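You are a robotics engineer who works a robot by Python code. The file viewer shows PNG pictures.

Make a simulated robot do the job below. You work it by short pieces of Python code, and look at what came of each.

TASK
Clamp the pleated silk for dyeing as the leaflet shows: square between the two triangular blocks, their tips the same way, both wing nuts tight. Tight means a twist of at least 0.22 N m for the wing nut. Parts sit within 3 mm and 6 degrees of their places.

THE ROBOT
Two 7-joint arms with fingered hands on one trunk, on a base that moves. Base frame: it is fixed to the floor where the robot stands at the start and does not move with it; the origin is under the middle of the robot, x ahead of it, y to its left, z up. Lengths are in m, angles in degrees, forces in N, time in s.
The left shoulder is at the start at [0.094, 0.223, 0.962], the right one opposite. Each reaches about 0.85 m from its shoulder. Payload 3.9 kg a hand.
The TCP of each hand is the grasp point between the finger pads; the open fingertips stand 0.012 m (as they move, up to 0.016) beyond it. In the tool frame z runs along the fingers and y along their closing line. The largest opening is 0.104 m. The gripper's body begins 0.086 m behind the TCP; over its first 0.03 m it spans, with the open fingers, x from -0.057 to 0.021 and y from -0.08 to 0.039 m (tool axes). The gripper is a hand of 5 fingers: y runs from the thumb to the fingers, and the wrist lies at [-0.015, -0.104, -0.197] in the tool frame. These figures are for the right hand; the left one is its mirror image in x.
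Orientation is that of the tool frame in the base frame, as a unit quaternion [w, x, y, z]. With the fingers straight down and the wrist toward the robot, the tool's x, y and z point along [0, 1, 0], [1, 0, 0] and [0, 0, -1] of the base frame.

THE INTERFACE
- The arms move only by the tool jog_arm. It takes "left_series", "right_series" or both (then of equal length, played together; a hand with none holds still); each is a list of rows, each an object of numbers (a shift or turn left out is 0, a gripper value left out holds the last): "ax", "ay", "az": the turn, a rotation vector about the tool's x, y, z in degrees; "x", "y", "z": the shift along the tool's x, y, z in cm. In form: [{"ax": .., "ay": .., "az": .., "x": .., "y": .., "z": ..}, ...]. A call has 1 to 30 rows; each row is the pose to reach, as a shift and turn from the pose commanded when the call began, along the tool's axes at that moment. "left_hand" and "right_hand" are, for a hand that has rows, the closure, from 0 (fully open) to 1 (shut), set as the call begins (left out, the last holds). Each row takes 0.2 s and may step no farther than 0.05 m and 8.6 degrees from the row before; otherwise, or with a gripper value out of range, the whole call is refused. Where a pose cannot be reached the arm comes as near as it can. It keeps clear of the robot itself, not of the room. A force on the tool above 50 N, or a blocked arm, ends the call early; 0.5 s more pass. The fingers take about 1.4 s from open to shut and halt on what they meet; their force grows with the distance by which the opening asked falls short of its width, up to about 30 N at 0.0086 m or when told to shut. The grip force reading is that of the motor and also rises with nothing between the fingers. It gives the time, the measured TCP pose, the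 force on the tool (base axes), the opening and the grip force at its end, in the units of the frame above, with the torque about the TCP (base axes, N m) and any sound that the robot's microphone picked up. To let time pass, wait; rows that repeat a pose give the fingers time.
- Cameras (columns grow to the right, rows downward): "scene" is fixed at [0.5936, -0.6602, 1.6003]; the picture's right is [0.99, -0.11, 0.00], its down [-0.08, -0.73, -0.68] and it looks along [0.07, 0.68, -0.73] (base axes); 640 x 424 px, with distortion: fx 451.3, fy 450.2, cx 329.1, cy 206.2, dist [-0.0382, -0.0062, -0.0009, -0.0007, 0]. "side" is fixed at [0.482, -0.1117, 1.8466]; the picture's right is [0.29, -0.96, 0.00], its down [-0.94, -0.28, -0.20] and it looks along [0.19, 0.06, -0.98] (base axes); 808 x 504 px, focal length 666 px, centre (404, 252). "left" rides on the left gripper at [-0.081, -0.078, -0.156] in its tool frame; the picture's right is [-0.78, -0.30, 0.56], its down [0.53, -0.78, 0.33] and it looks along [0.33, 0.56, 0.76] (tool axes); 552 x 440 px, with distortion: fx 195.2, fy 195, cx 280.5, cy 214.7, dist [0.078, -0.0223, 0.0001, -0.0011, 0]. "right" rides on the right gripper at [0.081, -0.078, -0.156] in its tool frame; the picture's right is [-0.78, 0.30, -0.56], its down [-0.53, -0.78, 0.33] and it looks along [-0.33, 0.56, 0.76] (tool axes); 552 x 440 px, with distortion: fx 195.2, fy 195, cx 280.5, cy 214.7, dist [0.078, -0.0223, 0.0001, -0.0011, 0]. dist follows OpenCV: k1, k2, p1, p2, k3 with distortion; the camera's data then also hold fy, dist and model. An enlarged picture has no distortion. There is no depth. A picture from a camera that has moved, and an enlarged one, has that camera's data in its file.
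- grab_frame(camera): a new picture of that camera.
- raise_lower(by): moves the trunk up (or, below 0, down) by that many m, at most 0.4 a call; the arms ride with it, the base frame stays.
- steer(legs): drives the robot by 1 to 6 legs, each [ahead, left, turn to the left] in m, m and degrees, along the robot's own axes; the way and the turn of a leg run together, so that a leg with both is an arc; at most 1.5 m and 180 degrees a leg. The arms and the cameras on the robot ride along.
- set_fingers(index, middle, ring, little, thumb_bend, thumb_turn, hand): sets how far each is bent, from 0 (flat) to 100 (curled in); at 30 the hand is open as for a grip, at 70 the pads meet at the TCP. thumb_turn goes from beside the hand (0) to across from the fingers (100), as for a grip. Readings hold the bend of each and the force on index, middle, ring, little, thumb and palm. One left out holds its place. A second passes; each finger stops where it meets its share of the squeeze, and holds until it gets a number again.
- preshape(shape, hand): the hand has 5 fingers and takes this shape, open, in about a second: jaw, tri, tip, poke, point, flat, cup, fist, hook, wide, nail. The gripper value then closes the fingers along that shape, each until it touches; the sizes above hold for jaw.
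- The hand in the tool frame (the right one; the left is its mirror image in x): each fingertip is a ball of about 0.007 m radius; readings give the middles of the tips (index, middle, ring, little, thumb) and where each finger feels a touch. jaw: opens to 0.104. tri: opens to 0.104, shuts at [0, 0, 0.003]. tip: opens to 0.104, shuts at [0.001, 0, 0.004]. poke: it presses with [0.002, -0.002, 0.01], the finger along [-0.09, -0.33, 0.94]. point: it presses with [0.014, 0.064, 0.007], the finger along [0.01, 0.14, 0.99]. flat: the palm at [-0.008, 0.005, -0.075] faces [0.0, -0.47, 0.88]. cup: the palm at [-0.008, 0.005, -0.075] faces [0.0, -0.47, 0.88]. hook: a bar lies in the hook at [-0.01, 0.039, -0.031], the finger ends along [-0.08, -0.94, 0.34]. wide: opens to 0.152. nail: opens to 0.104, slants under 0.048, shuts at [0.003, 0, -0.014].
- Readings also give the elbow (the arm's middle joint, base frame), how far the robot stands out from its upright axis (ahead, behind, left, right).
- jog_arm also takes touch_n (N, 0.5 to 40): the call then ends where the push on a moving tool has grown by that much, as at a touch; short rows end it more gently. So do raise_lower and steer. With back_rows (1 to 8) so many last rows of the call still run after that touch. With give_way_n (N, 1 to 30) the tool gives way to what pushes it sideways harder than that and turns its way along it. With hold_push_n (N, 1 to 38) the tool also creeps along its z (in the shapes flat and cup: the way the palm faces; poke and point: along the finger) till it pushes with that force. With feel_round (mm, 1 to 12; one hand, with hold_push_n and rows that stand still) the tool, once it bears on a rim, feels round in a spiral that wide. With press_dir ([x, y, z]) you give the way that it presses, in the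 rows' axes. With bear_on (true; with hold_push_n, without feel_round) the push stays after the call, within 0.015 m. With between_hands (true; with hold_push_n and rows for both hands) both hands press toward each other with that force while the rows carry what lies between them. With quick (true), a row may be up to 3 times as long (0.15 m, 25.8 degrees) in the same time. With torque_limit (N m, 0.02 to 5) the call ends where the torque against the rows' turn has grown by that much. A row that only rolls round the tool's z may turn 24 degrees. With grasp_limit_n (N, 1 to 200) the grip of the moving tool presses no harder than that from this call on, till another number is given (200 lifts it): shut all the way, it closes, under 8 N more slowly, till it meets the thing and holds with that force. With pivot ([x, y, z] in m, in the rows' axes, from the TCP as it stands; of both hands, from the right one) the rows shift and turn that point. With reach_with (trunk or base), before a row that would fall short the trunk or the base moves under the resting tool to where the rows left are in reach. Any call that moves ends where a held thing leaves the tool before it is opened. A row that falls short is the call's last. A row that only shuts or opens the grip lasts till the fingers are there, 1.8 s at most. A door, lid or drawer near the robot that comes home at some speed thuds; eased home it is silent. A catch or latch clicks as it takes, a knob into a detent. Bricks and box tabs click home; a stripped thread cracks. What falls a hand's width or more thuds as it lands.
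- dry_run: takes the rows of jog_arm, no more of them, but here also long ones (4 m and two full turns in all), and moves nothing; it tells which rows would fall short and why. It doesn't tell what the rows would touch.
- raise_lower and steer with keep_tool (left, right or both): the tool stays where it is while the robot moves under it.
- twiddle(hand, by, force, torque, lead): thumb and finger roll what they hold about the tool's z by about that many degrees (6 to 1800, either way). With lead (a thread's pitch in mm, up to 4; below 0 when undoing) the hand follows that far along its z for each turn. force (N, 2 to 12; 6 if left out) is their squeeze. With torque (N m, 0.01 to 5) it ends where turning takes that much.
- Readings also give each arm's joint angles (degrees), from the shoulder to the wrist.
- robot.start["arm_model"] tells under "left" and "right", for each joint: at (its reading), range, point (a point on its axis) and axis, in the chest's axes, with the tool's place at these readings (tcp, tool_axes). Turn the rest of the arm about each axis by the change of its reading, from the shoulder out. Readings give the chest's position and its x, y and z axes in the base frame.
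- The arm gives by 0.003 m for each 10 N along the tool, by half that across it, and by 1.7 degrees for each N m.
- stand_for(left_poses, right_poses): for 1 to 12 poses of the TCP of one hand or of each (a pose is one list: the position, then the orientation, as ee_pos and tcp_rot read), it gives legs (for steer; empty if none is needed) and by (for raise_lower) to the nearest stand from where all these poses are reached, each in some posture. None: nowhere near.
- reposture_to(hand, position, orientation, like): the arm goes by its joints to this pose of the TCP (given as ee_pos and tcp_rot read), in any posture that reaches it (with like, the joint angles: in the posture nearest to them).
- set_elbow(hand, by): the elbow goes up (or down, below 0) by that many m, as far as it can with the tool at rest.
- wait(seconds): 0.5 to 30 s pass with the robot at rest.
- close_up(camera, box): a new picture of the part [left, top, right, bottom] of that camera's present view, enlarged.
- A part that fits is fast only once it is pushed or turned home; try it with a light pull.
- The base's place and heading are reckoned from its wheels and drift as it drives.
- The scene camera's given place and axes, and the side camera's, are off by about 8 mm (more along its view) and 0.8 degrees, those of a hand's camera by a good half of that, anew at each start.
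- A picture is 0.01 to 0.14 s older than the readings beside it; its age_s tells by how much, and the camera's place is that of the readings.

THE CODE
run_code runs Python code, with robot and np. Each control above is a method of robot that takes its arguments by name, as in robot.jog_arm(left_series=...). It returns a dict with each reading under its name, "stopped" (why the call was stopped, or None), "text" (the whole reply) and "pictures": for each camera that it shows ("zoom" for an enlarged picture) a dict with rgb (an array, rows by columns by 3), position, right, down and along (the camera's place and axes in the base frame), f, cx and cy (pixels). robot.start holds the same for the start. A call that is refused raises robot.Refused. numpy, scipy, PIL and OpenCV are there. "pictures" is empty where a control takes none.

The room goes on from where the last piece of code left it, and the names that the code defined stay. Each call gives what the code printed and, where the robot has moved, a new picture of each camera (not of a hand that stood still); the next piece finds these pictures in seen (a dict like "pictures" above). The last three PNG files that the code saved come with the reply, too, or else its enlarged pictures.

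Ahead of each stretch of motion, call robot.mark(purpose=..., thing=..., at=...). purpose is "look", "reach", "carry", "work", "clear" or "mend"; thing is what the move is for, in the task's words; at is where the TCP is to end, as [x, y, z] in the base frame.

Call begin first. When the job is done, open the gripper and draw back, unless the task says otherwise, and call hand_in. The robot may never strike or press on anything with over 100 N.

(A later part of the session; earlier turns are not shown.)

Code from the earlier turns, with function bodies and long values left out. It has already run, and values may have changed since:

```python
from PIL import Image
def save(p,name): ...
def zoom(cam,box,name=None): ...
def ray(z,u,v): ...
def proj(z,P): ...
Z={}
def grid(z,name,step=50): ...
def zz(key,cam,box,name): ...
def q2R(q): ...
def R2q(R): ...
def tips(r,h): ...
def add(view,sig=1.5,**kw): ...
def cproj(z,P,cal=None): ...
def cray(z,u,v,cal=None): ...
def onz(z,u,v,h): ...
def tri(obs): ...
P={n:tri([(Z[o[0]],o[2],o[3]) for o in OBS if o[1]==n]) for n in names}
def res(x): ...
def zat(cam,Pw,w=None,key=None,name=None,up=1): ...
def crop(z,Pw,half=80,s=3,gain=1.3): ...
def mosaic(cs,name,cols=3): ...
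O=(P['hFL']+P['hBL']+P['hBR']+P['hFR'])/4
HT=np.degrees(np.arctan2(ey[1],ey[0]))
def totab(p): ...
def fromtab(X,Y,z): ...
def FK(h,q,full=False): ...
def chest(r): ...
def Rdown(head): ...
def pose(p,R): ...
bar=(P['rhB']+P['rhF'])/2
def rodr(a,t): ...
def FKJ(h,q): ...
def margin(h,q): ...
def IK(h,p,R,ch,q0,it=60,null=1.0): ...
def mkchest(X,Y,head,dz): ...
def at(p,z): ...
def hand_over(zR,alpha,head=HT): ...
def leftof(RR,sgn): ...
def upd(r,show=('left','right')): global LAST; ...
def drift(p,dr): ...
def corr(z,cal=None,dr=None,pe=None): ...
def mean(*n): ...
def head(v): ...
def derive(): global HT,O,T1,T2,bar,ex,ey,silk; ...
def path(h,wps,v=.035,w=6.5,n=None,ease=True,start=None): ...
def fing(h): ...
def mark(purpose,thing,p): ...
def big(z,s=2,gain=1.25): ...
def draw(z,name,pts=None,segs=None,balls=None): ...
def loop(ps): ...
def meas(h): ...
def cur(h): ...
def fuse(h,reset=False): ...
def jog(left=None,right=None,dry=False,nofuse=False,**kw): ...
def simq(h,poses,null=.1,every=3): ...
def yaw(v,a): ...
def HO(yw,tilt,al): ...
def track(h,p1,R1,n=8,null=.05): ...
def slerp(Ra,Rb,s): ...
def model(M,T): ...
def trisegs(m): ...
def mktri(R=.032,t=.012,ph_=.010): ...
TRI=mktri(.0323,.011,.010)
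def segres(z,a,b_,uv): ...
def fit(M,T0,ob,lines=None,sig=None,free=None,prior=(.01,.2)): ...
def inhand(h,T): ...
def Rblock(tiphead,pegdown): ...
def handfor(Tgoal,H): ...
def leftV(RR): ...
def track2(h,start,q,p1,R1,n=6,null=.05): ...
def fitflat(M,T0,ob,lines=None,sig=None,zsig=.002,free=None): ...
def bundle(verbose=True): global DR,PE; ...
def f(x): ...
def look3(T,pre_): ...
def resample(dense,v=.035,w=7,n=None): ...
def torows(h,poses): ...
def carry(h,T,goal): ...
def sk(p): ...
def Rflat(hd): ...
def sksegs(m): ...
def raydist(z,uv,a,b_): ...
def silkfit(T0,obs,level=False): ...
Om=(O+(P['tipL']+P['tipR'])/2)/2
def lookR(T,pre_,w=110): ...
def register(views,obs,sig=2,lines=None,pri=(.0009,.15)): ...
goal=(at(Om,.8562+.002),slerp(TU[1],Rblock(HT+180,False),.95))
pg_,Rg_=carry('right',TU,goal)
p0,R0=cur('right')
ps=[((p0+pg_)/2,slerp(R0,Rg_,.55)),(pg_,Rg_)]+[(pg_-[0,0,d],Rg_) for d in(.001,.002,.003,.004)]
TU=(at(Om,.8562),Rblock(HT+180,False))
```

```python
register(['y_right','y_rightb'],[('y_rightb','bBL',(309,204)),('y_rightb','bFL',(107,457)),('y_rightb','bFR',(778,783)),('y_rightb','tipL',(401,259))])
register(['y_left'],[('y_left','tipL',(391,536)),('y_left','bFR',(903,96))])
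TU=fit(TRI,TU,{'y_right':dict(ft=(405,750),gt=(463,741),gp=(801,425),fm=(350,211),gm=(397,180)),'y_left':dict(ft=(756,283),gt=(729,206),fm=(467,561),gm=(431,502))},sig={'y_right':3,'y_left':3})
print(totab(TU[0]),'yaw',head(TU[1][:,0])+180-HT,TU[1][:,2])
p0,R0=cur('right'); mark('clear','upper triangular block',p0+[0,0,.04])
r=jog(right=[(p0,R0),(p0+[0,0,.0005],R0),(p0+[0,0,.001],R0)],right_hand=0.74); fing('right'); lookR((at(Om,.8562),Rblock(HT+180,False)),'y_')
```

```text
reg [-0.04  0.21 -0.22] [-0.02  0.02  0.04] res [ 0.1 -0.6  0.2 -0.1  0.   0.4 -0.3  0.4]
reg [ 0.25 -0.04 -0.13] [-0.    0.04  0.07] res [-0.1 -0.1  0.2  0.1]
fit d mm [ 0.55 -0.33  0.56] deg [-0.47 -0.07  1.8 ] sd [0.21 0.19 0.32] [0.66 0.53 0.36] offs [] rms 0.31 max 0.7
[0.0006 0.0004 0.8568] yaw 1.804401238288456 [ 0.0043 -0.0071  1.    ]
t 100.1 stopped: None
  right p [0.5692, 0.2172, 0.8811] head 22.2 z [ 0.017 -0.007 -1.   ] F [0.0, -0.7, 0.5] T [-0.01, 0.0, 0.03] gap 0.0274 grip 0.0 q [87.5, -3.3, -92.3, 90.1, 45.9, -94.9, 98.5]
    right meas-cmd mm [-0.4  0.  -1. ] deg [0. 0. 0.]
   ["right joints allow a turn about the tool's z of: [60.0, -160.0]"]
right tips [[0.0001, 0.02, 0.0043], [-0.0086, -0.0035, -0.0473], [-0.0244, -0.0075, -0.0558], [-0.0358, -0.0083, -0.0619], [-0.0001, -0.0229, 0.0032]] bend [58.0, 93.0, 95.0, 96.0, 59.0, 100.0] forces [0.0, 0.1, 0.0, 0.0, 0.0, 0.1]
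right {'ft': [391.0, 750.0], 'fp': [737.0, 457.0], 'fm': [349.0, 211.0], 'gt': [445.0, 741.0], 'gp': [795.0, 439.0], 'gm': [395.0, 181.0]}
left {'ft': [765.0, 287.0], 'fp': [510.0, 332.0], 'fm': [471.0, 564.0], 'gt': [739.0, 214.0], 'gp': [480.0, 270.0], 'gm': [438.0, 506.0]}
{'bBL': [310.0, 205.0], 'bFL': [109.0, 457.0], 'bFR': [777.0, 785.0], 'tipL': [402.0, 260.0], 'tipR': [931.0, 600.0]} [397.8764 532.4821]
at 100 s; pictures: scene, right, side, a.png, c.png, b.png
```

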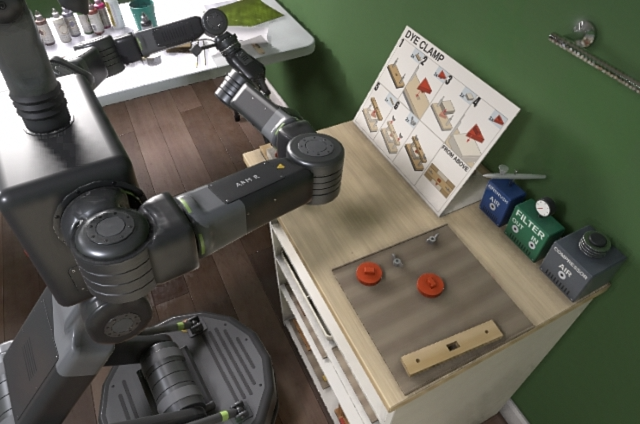

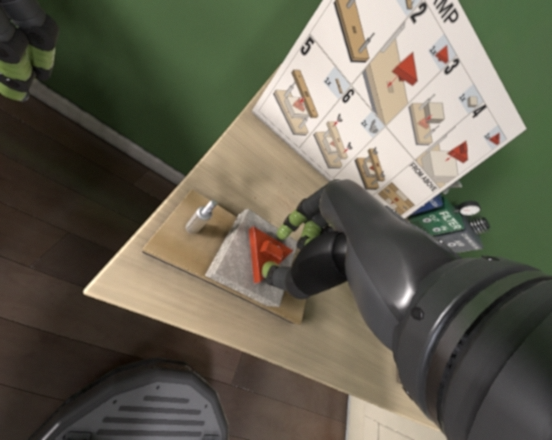

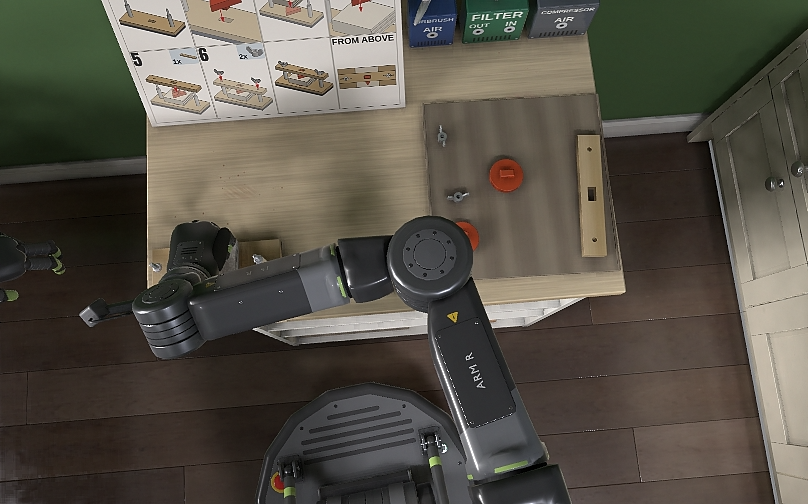

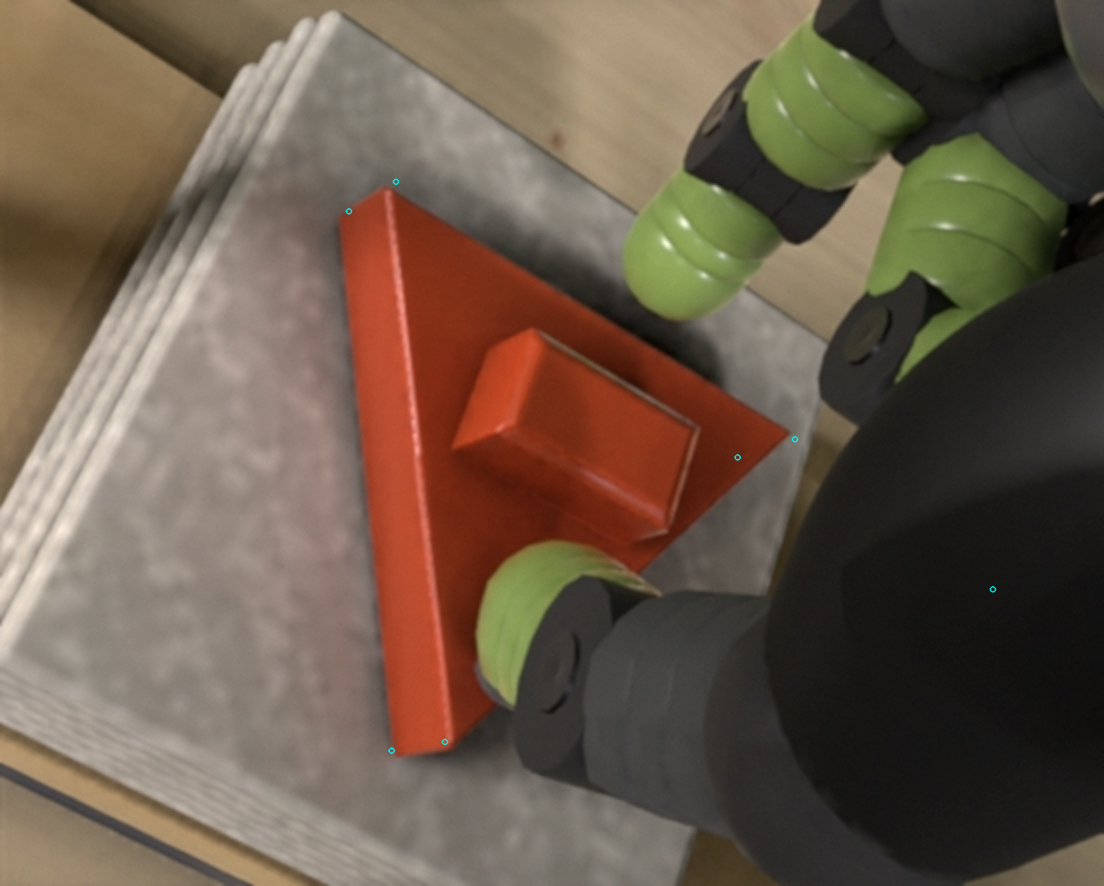

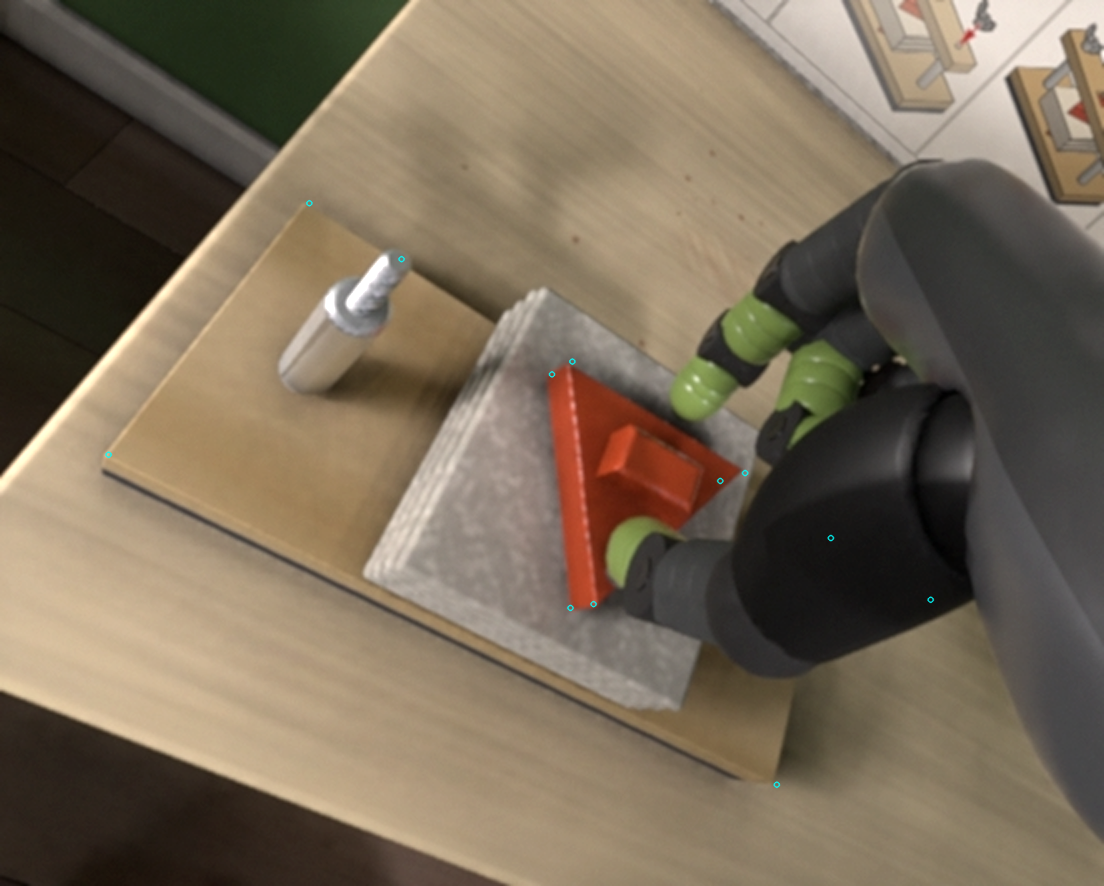

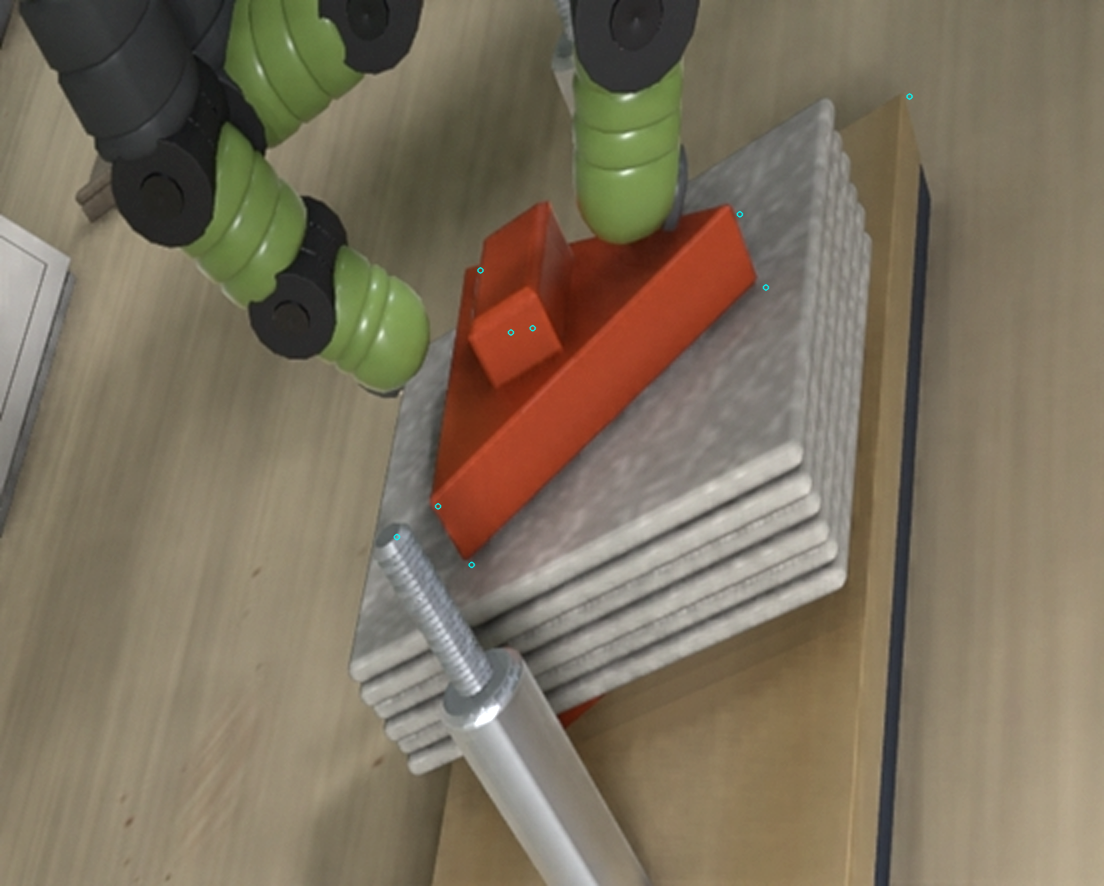

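```python
pc=fromtab(.637,-.05,.807)
C5=[crop(zat('scene',pc),pc,80,6),crop(zat('side',pc),pc,80,6)]
mosaic(C5,'a.png',cols=2)
pc2=fromtab(.63,.074,.81)
C6=[crop(zat('scene',pc2),pc2,120,4),crop(zat('side',pc2),pc2,120,4)]
mosaic([draw(c,None,segs=[(P['rBR'],P['rFR'])]) for c in C6],'b.png',cols=2)
print([totab(P[k]) for k in('rBL','rBR','rFR','rFL')])
```

```text
[array([0.5908, 0.1733, 0.8198]), array([0.6264, 0.1701, 0.8198]), array([ 0.6084, -0.0285,  0.8198]), array([ 0.5738, -0.0254,  0.8198])]
at 100 s; pictures: a.png, b.png
```

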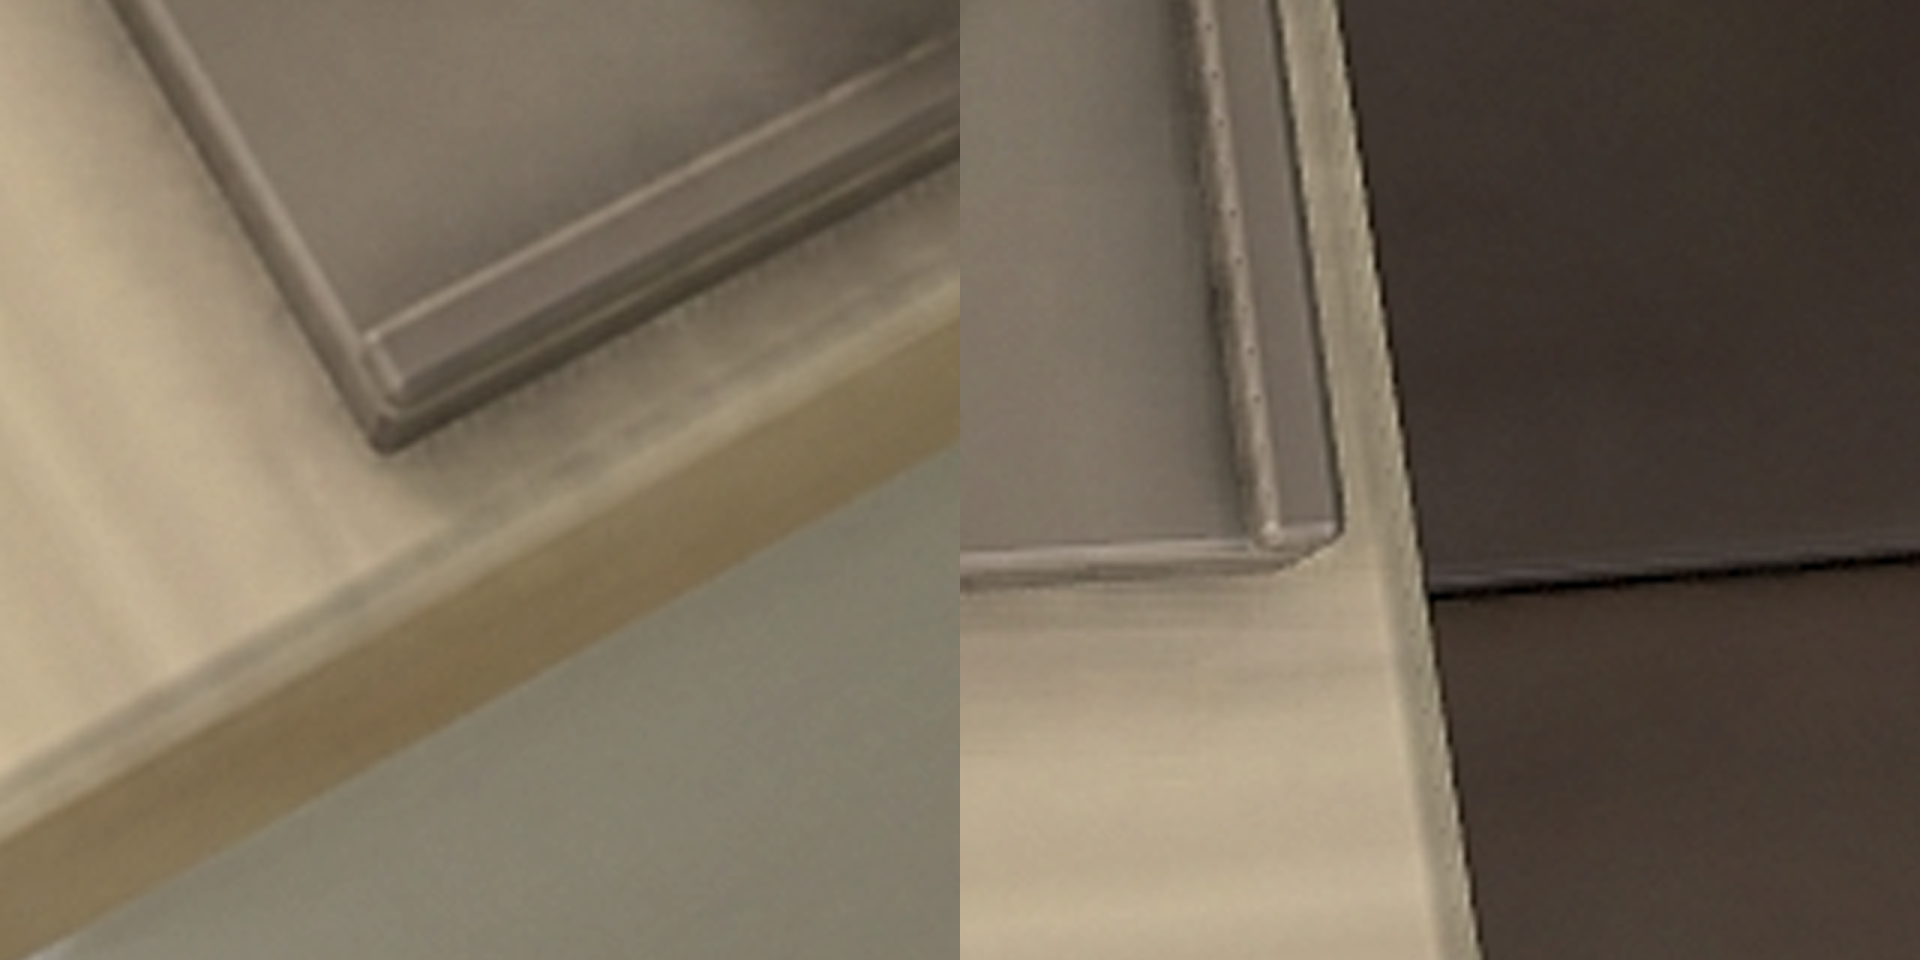

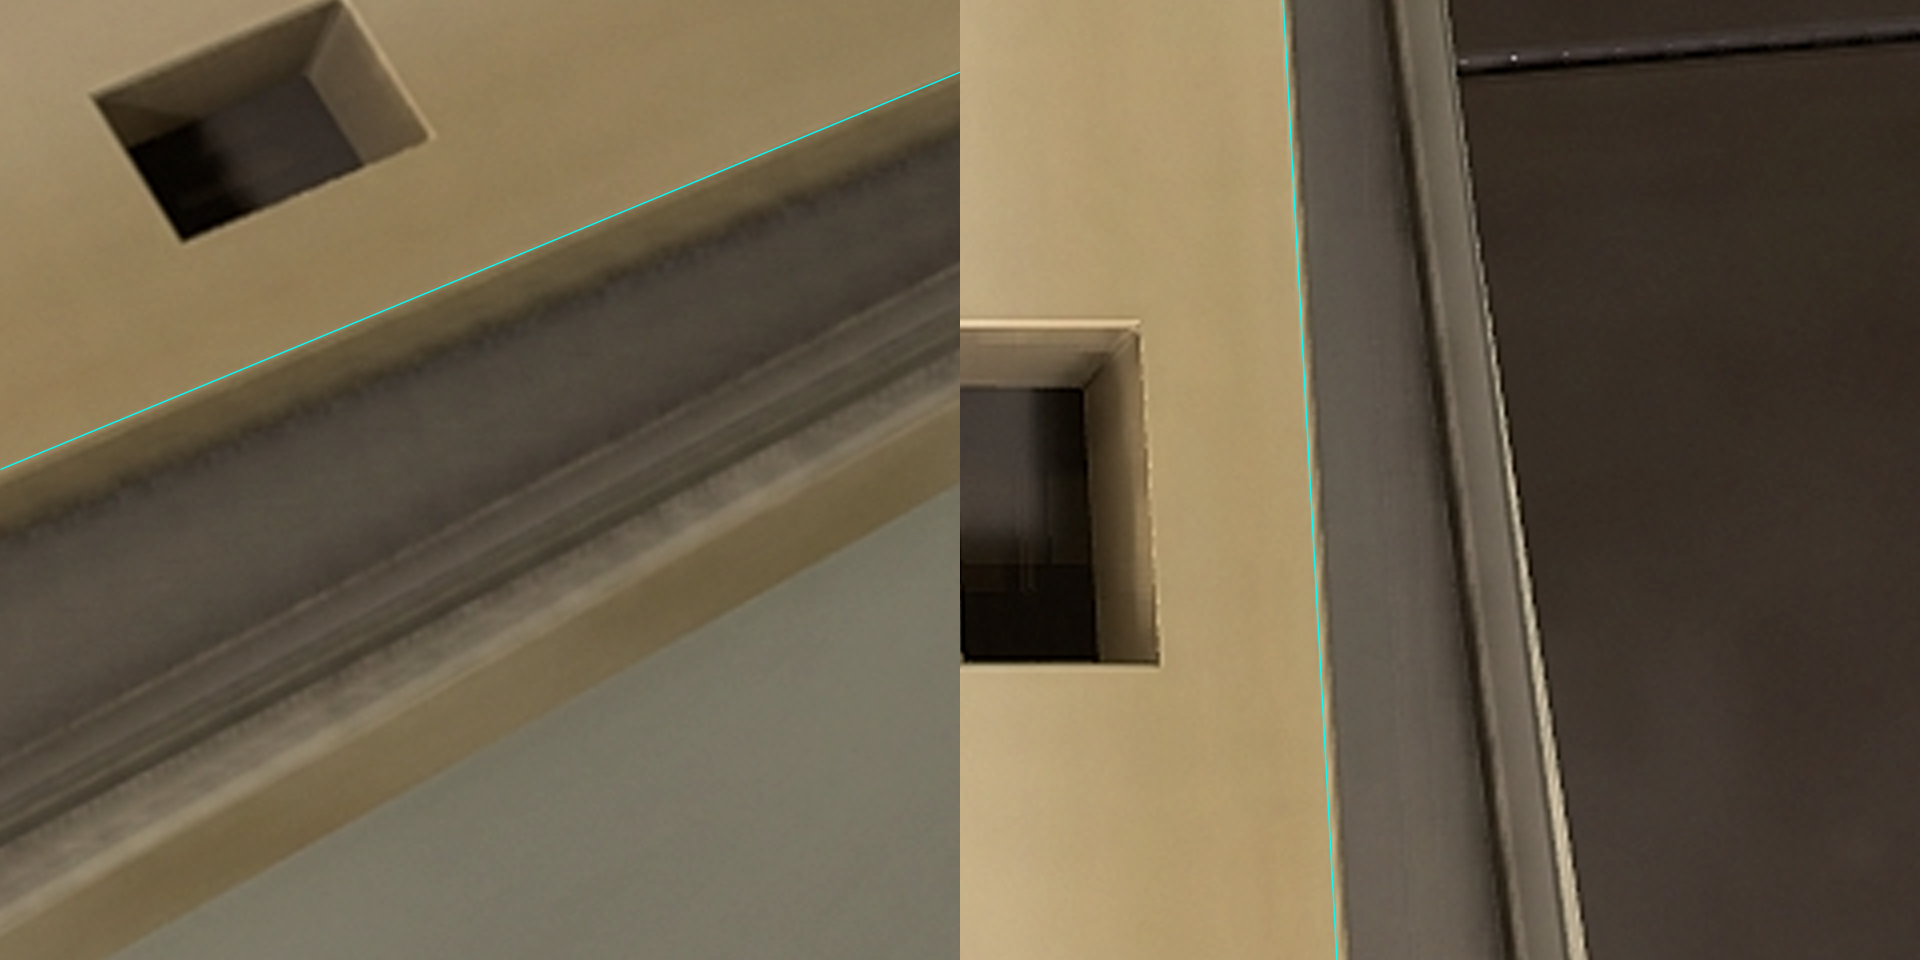

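```python
a=robot.grab_frame(camera='scene')['pictures']['scene']; b=robot.grab_frame(camera='side')['pictures']['side']
Image.fromarray(np.asarray(a['rgb']).astype(np.uint8)).resize((1280,848),Image.BICUBIC).save('s1.png')
Image.fromarray(np.asarray(b['rgb']).astype(np.uint8)).resize((1212,756),Image.BICUBIC).save('s2.png')
z1=zat('scene',bar,w=106); z2=zat('side',bar,w=150)
Z['barS']=z1; Z['barD']=z2
mosaic([z1,z2],'s3.png',2)
print(z1['rgb'].shape,z2['rgb'].shape)
```

```text
(422, 640, 3) (504, 808, 3)
at 100 s; pictures: s1.png, s2.png, s3.png
```

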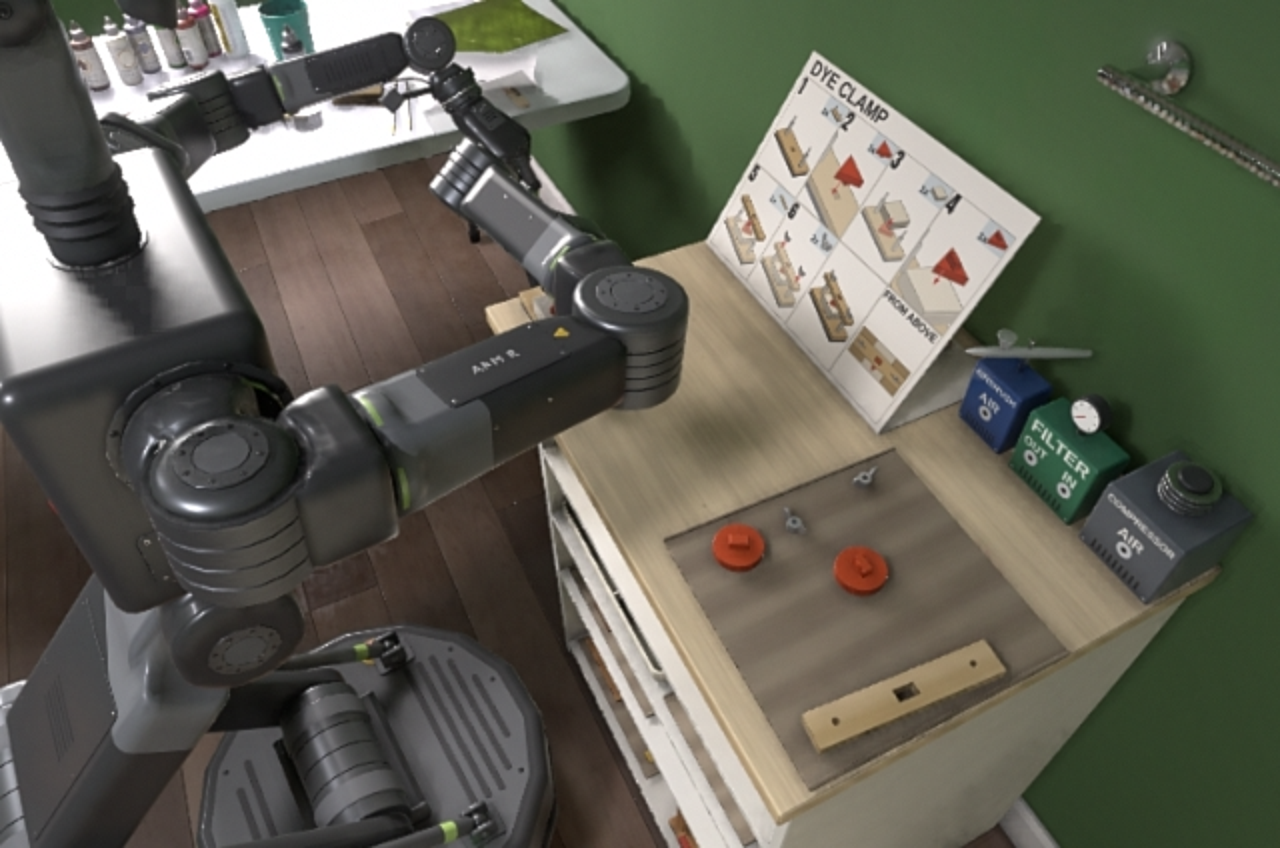

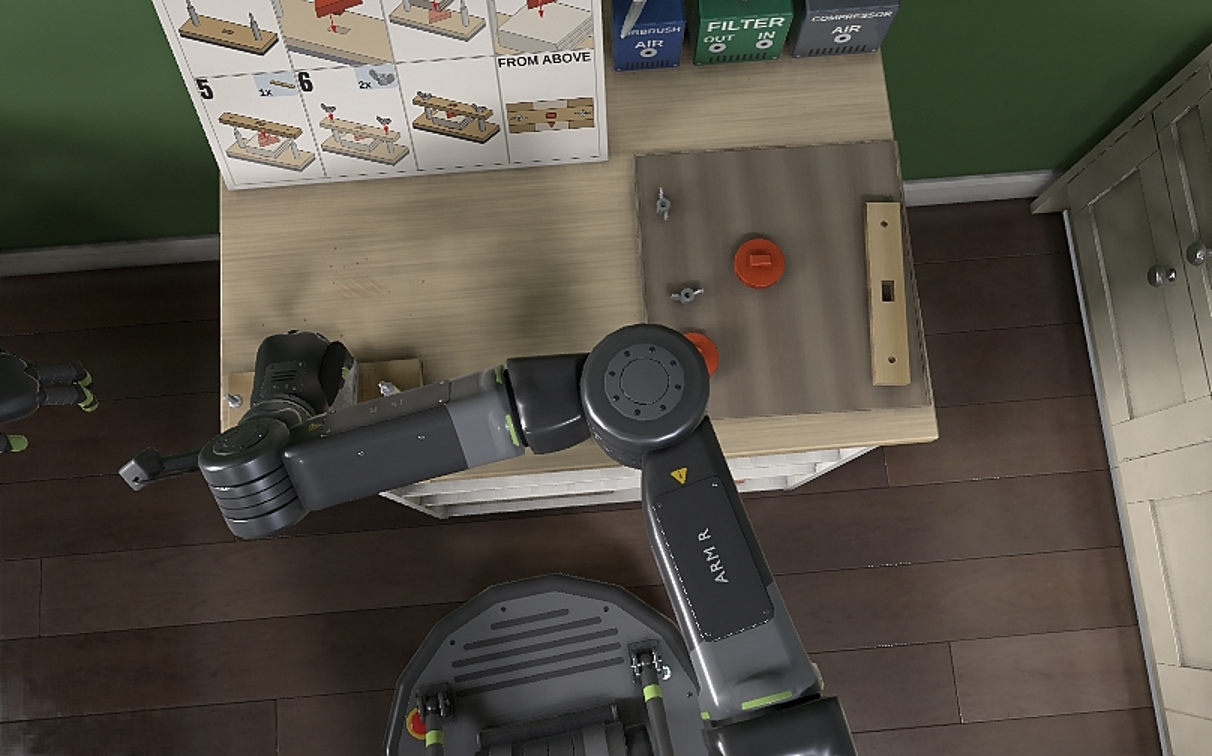

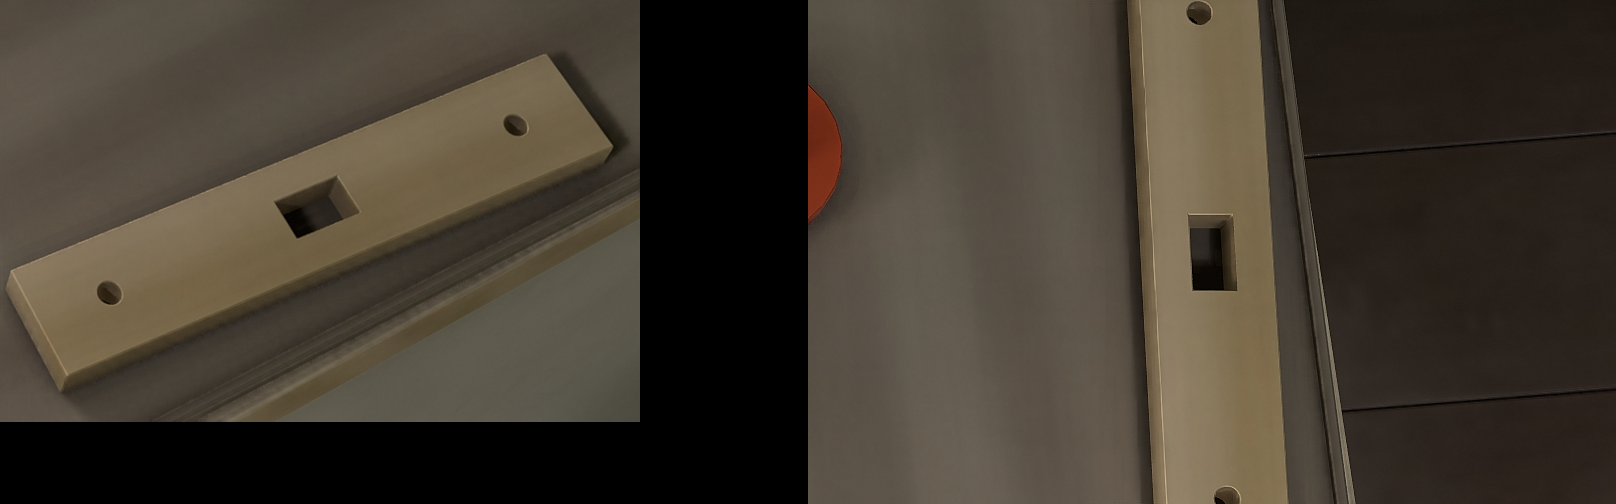

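```python
zs=Z['barS']; zd=Z['barD']
c1=draw(big(zs,2,1.5),None,segs=[(P[a],P[b]) for a,b in loop(['rBL','rBR','rFR','rFL'])] if False else [(P['rBL'],P['rBR']),(P['rBR'],P['rFR']),(P['rFR'],P['rFL']),(P['rFL'],P['rBL'])],pts=[P['rhB'],P['rhF']])
c2=draw(big(zd,2,1.5),None,segs=[(P['rBL'],P['rBR']),(P['rBR'],P['rFR']),(P['rFR'],P['rFL']),(P['rFL'],P['rBL'])],pts=[P['rhB'],P['rhF']])
Image.fromarray(c1['rgb']).save('a.png'); Image.fromarray(c2['rgb']).save('b.png')
p0,R0=cur('right'); print(p0,head(R0[:,1]))
Rb=Rdown(106.7)
hov=at(bar,0.868)
wp=[(at(p0,0.925),R0),(fromtab(0.06,0.0,0.955),Rdown(30)),(fromtab(0.45,0.05,0.935),Rdown(92)),(hov,Rb)]
ps=path('right',wp,v=.045,w=7.5); print(len(ps))
for p,R in ps: print(totab(p).round(3),round(head(R[:,1]),1))
simq('right',ps); jog(right=ps,dry=True)
```

```text
[0.5694 0.2172 0.8816] 22.179837545725672
18
[0.002 0.002 0.9  ] 22.2
[0.006 0.002 0.934] 22.8
[0.043 0.    0.953] 27.7
[0.085 0.001 0.955] 33.7
[0.126 0.003 0.954] 40.2
[0.168 0.007 0.953] 47.2
[0.208 0.012 0.952] 54.1
[0.248 0.018 0.95 ] 61.0
[0.289 0.024 0.948] 68.0
[0.33  0.031 0.945] 74.8
[0.371 0.038 0.942] 81.2
[0.412 0.044 0.939] 87.1
[0.453 0.05  0.935] 92.3
[0.492 0.056 0.925] 96.7
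[0.53  0.062 0.908] 100.6
[0.566 0.067 0.888] 103.9
[0.589 0.071 0.874] 105.9
[0.6   0.073 0.868] 106.7
   right 0 [ 89.  -3. -91.  90.  48. -95.  98.] 0.0 elbow [ 0.32 -0.07  1.1 ]
   right 3 [ 95.  15. -87. 109.  55. -91.  87.] 0.0 elbow [ 0.42 -0.06  1.14]
   right 6 [ 94.  44. -87. 122.  62. -70.  56.] 0.0 elbow [ 0.58 -0.12  1.13]
   right 9 [ 92.  65. -86. 115.  88. -56.   4.] 0.0 elbow [ 0.66 -0.2   1.13]
   right 12 [ 88.  73. -82.  96. 115. -65. -47.] 0.0 elbow [ 0.69 -0.24  1.12]
   right 15 [ 82.  71. -82.  70. 124. -79. -82.] 0.0 elbow [ 0.68 -0.23  1.11]
   right 17 [ 80.  68. -82.  59. 126. -83. -92.] 0.0 elbow [ 0.67 -0.22  1.1 ]
every row is in reach
right fingertips at the last pose, as now bent (base frame): [[0.851, -0.293, 0.864], [0.867, -0.314, 0.915], [0.883, -0.312, 0.925], [0.894, -0.31, 0.931], [0.863, -0.334, 0.865]]
at 100 s; pictures: scene, side, a.png, b.png
```

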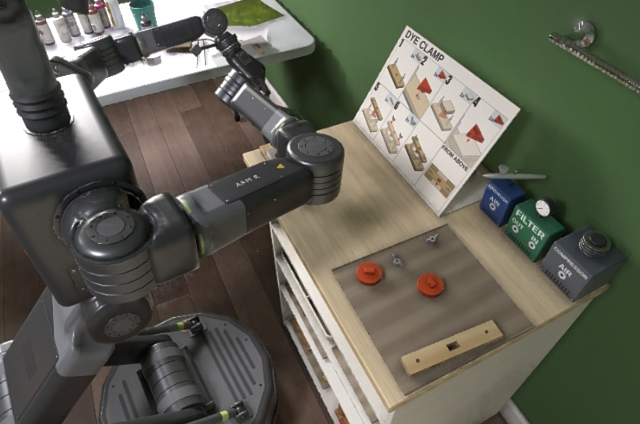

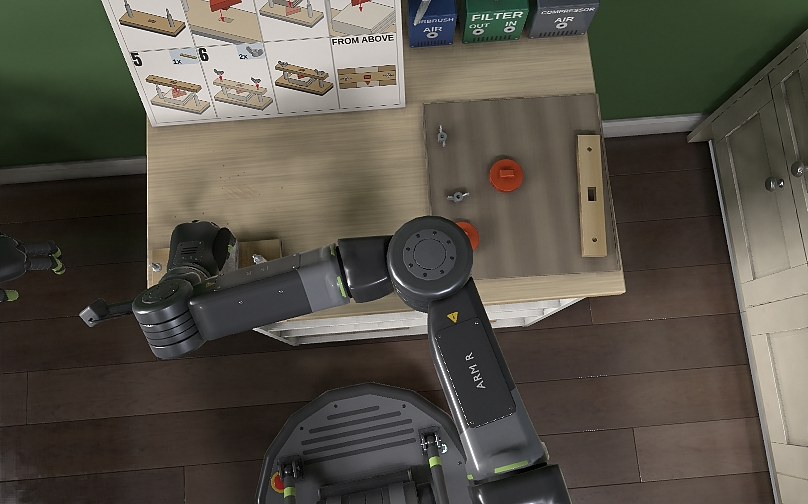

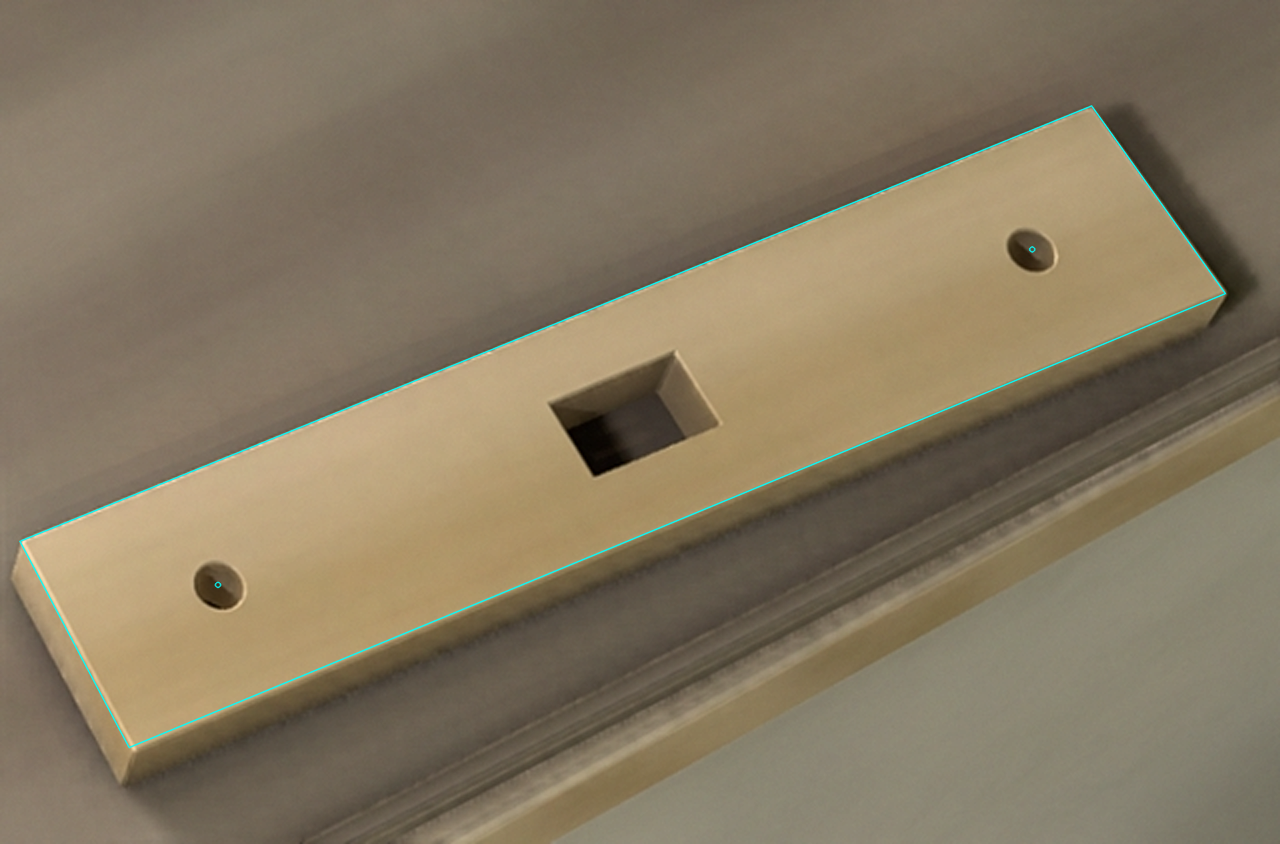

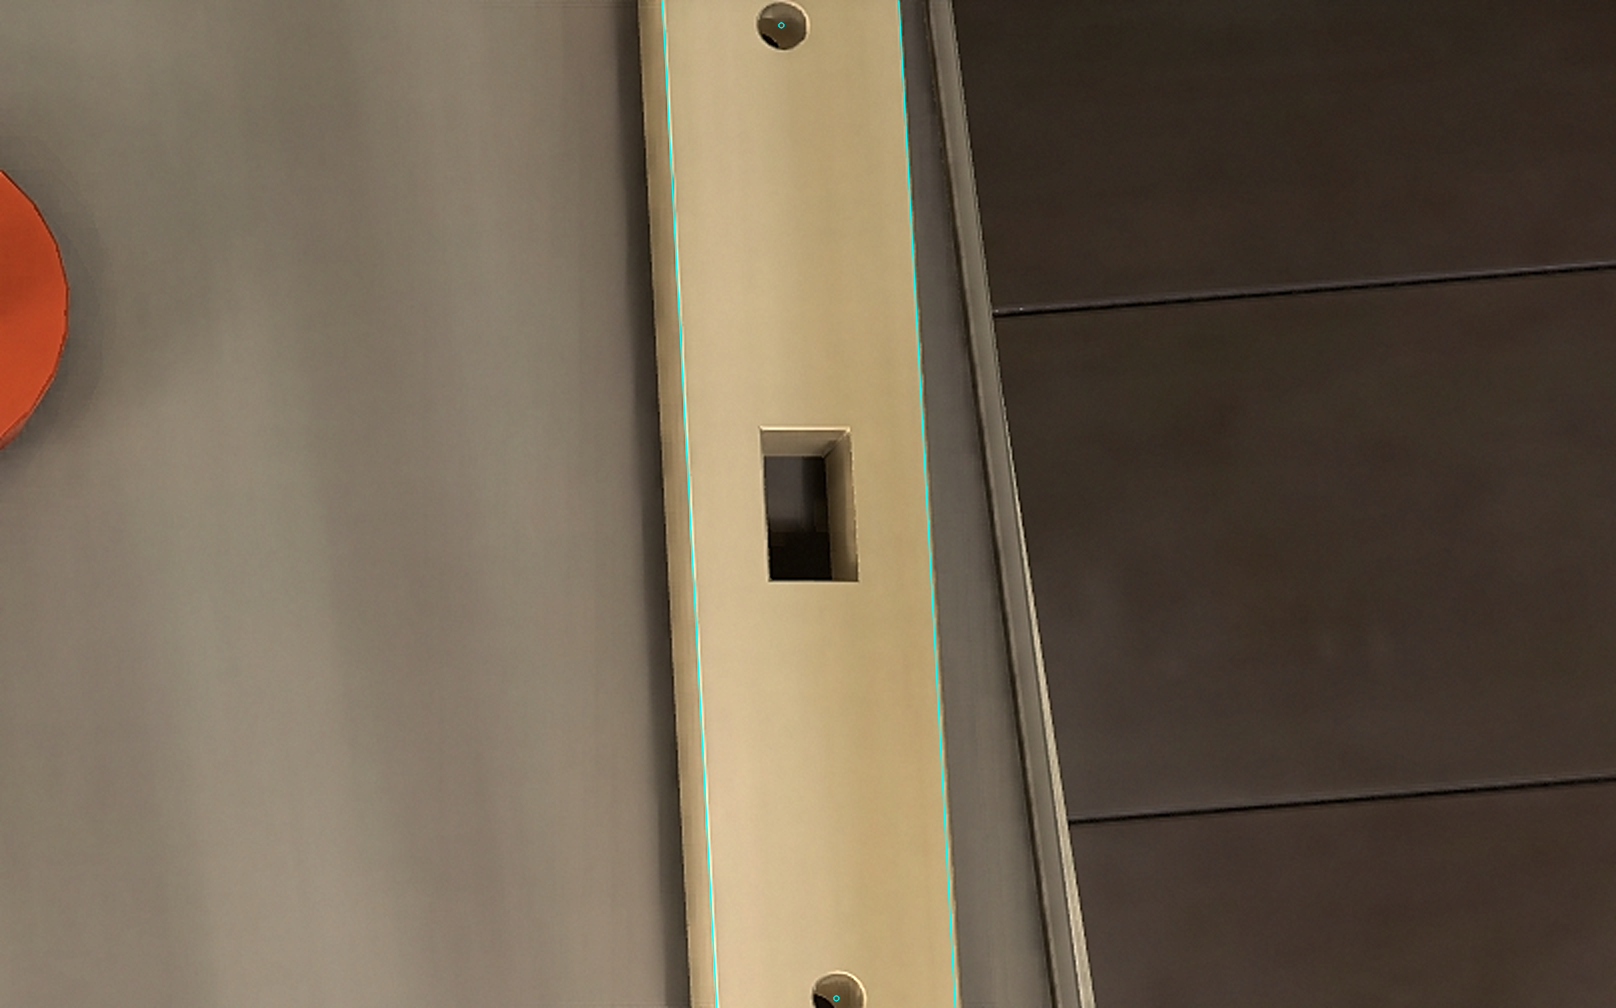

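```python
mark('reach','top bar',at(bar,0.820))
hov=at(bar,0.862)
wp=[(at(p0,0.925),R0),(fromtab(0.06,0.0,0.955),Rdown(30)),(fromtab(0.45,0.05,0.935),Rdown(92)),(hov,Rb)]
ps=path('right',wp,v=.045,w=7.5)
r=jog(right=ps,right_hand=0.5)
r=robot.preshape(shape='tri',hand='right'); upd(r,['right']); fing('right')
z=robot.grab_frame(camera='right')['pictures']['right']
```

```text
t 104.3 stopped: None
  right p [0.8562, -0.3125, 0.8626] head 106.8 z [ 0.003  0.005 -1.   ] F [-0.6, 0.1, -0.1] T [0.02, 0.0, -0.01] gap 0.0504 grip 0.1 q [77.6, 68.4, -77.6, 60.2, 123.7, -83.4, -91.6]
    right meas-cmd mm [0.4 0.4 0.6] deg [-0.19 -0.26 -0.1 ]
   ["right joints allow a turn about the tool's z of: [240.0, -90.0]"]
t 105.2 stopped: None
  right p [0.8571, -0.313, 0.8623] head 106.7 z [ 0.004  0.003 -1.   ] F [-1.1, 0.0, -0.6] T [0.0, -0.01, 0.0] gap 0.0968 grip 0.1 q [77.5, 68.5, -77.6, 60.3, 123.7, -83.3, -91.6]
right tips [[0.0083, 0.0565, 0.0044], [-0.0082, 0.0542, 0.004], [-0.0252, -0.0062, -0.0547], [-0.0358, -0.0083, -0.0619], [-0.0003, -0.0588, 0.0018]] bend [31.0, 33.0, 95.0, 96.0, 33.0, 97.0] forces [0.0, 0.0, 0.1, 0.0, 0.0, 0.1]
at 105 s; pictures: scene, right, side
```

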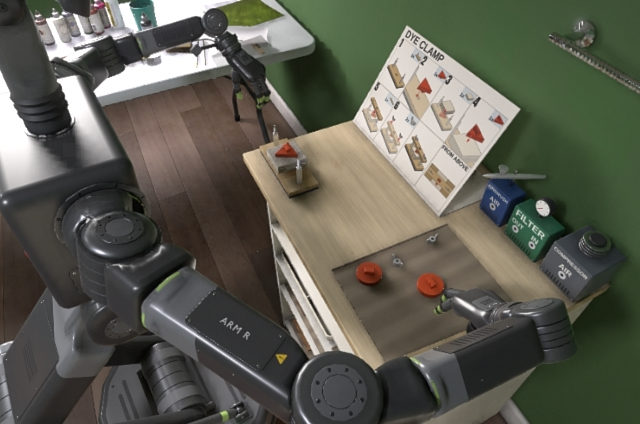

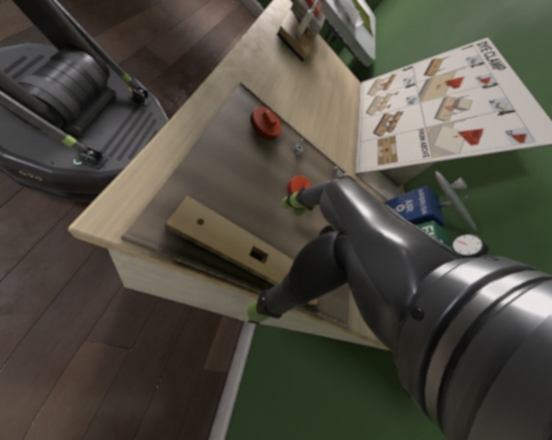

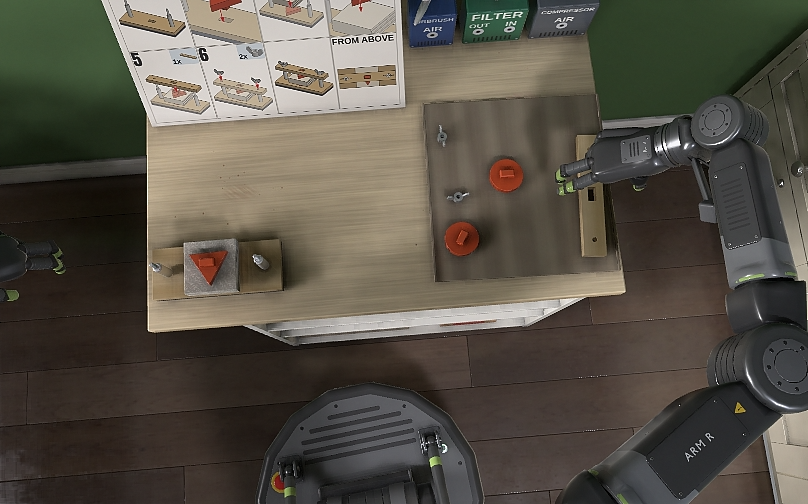

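```python
za=zat('right',bar+np.array([-.03,-.015,0]),w=190,key='rb1')
segs=[(P['rBL'],P['rBR']),(P['rBR'],P['rFR']),(P['rFR'],P['rFL']),(P['rFL'],P['rBL']),(P['rcBL'],P['rcBR']),(P['rcBR'],P['rcFR']),(P['rcFR'],P['rcFL']),(P['rcFL'],P['rcBL'])]
draw(big(za,2,1.6),'a.png',segs=segs,pts=[P['rhB'],P['rhF']])
s1=zat('scene',at(O,0.86),w=106,key='st_s'); s2=zat('side',at(O,0.86),w=150,key='st_d')
draw(big(s1,2,1.3),'b.png',pts=[P['tipL'],P['tipR'],at(O,.878)]); draw(big(s2,2,1.3),'c.png',pts=[P['tipL'],P['tipR'],at(O,.878)])
```

```text
at 109 s; pictures: a.png, b.png, c.png
```

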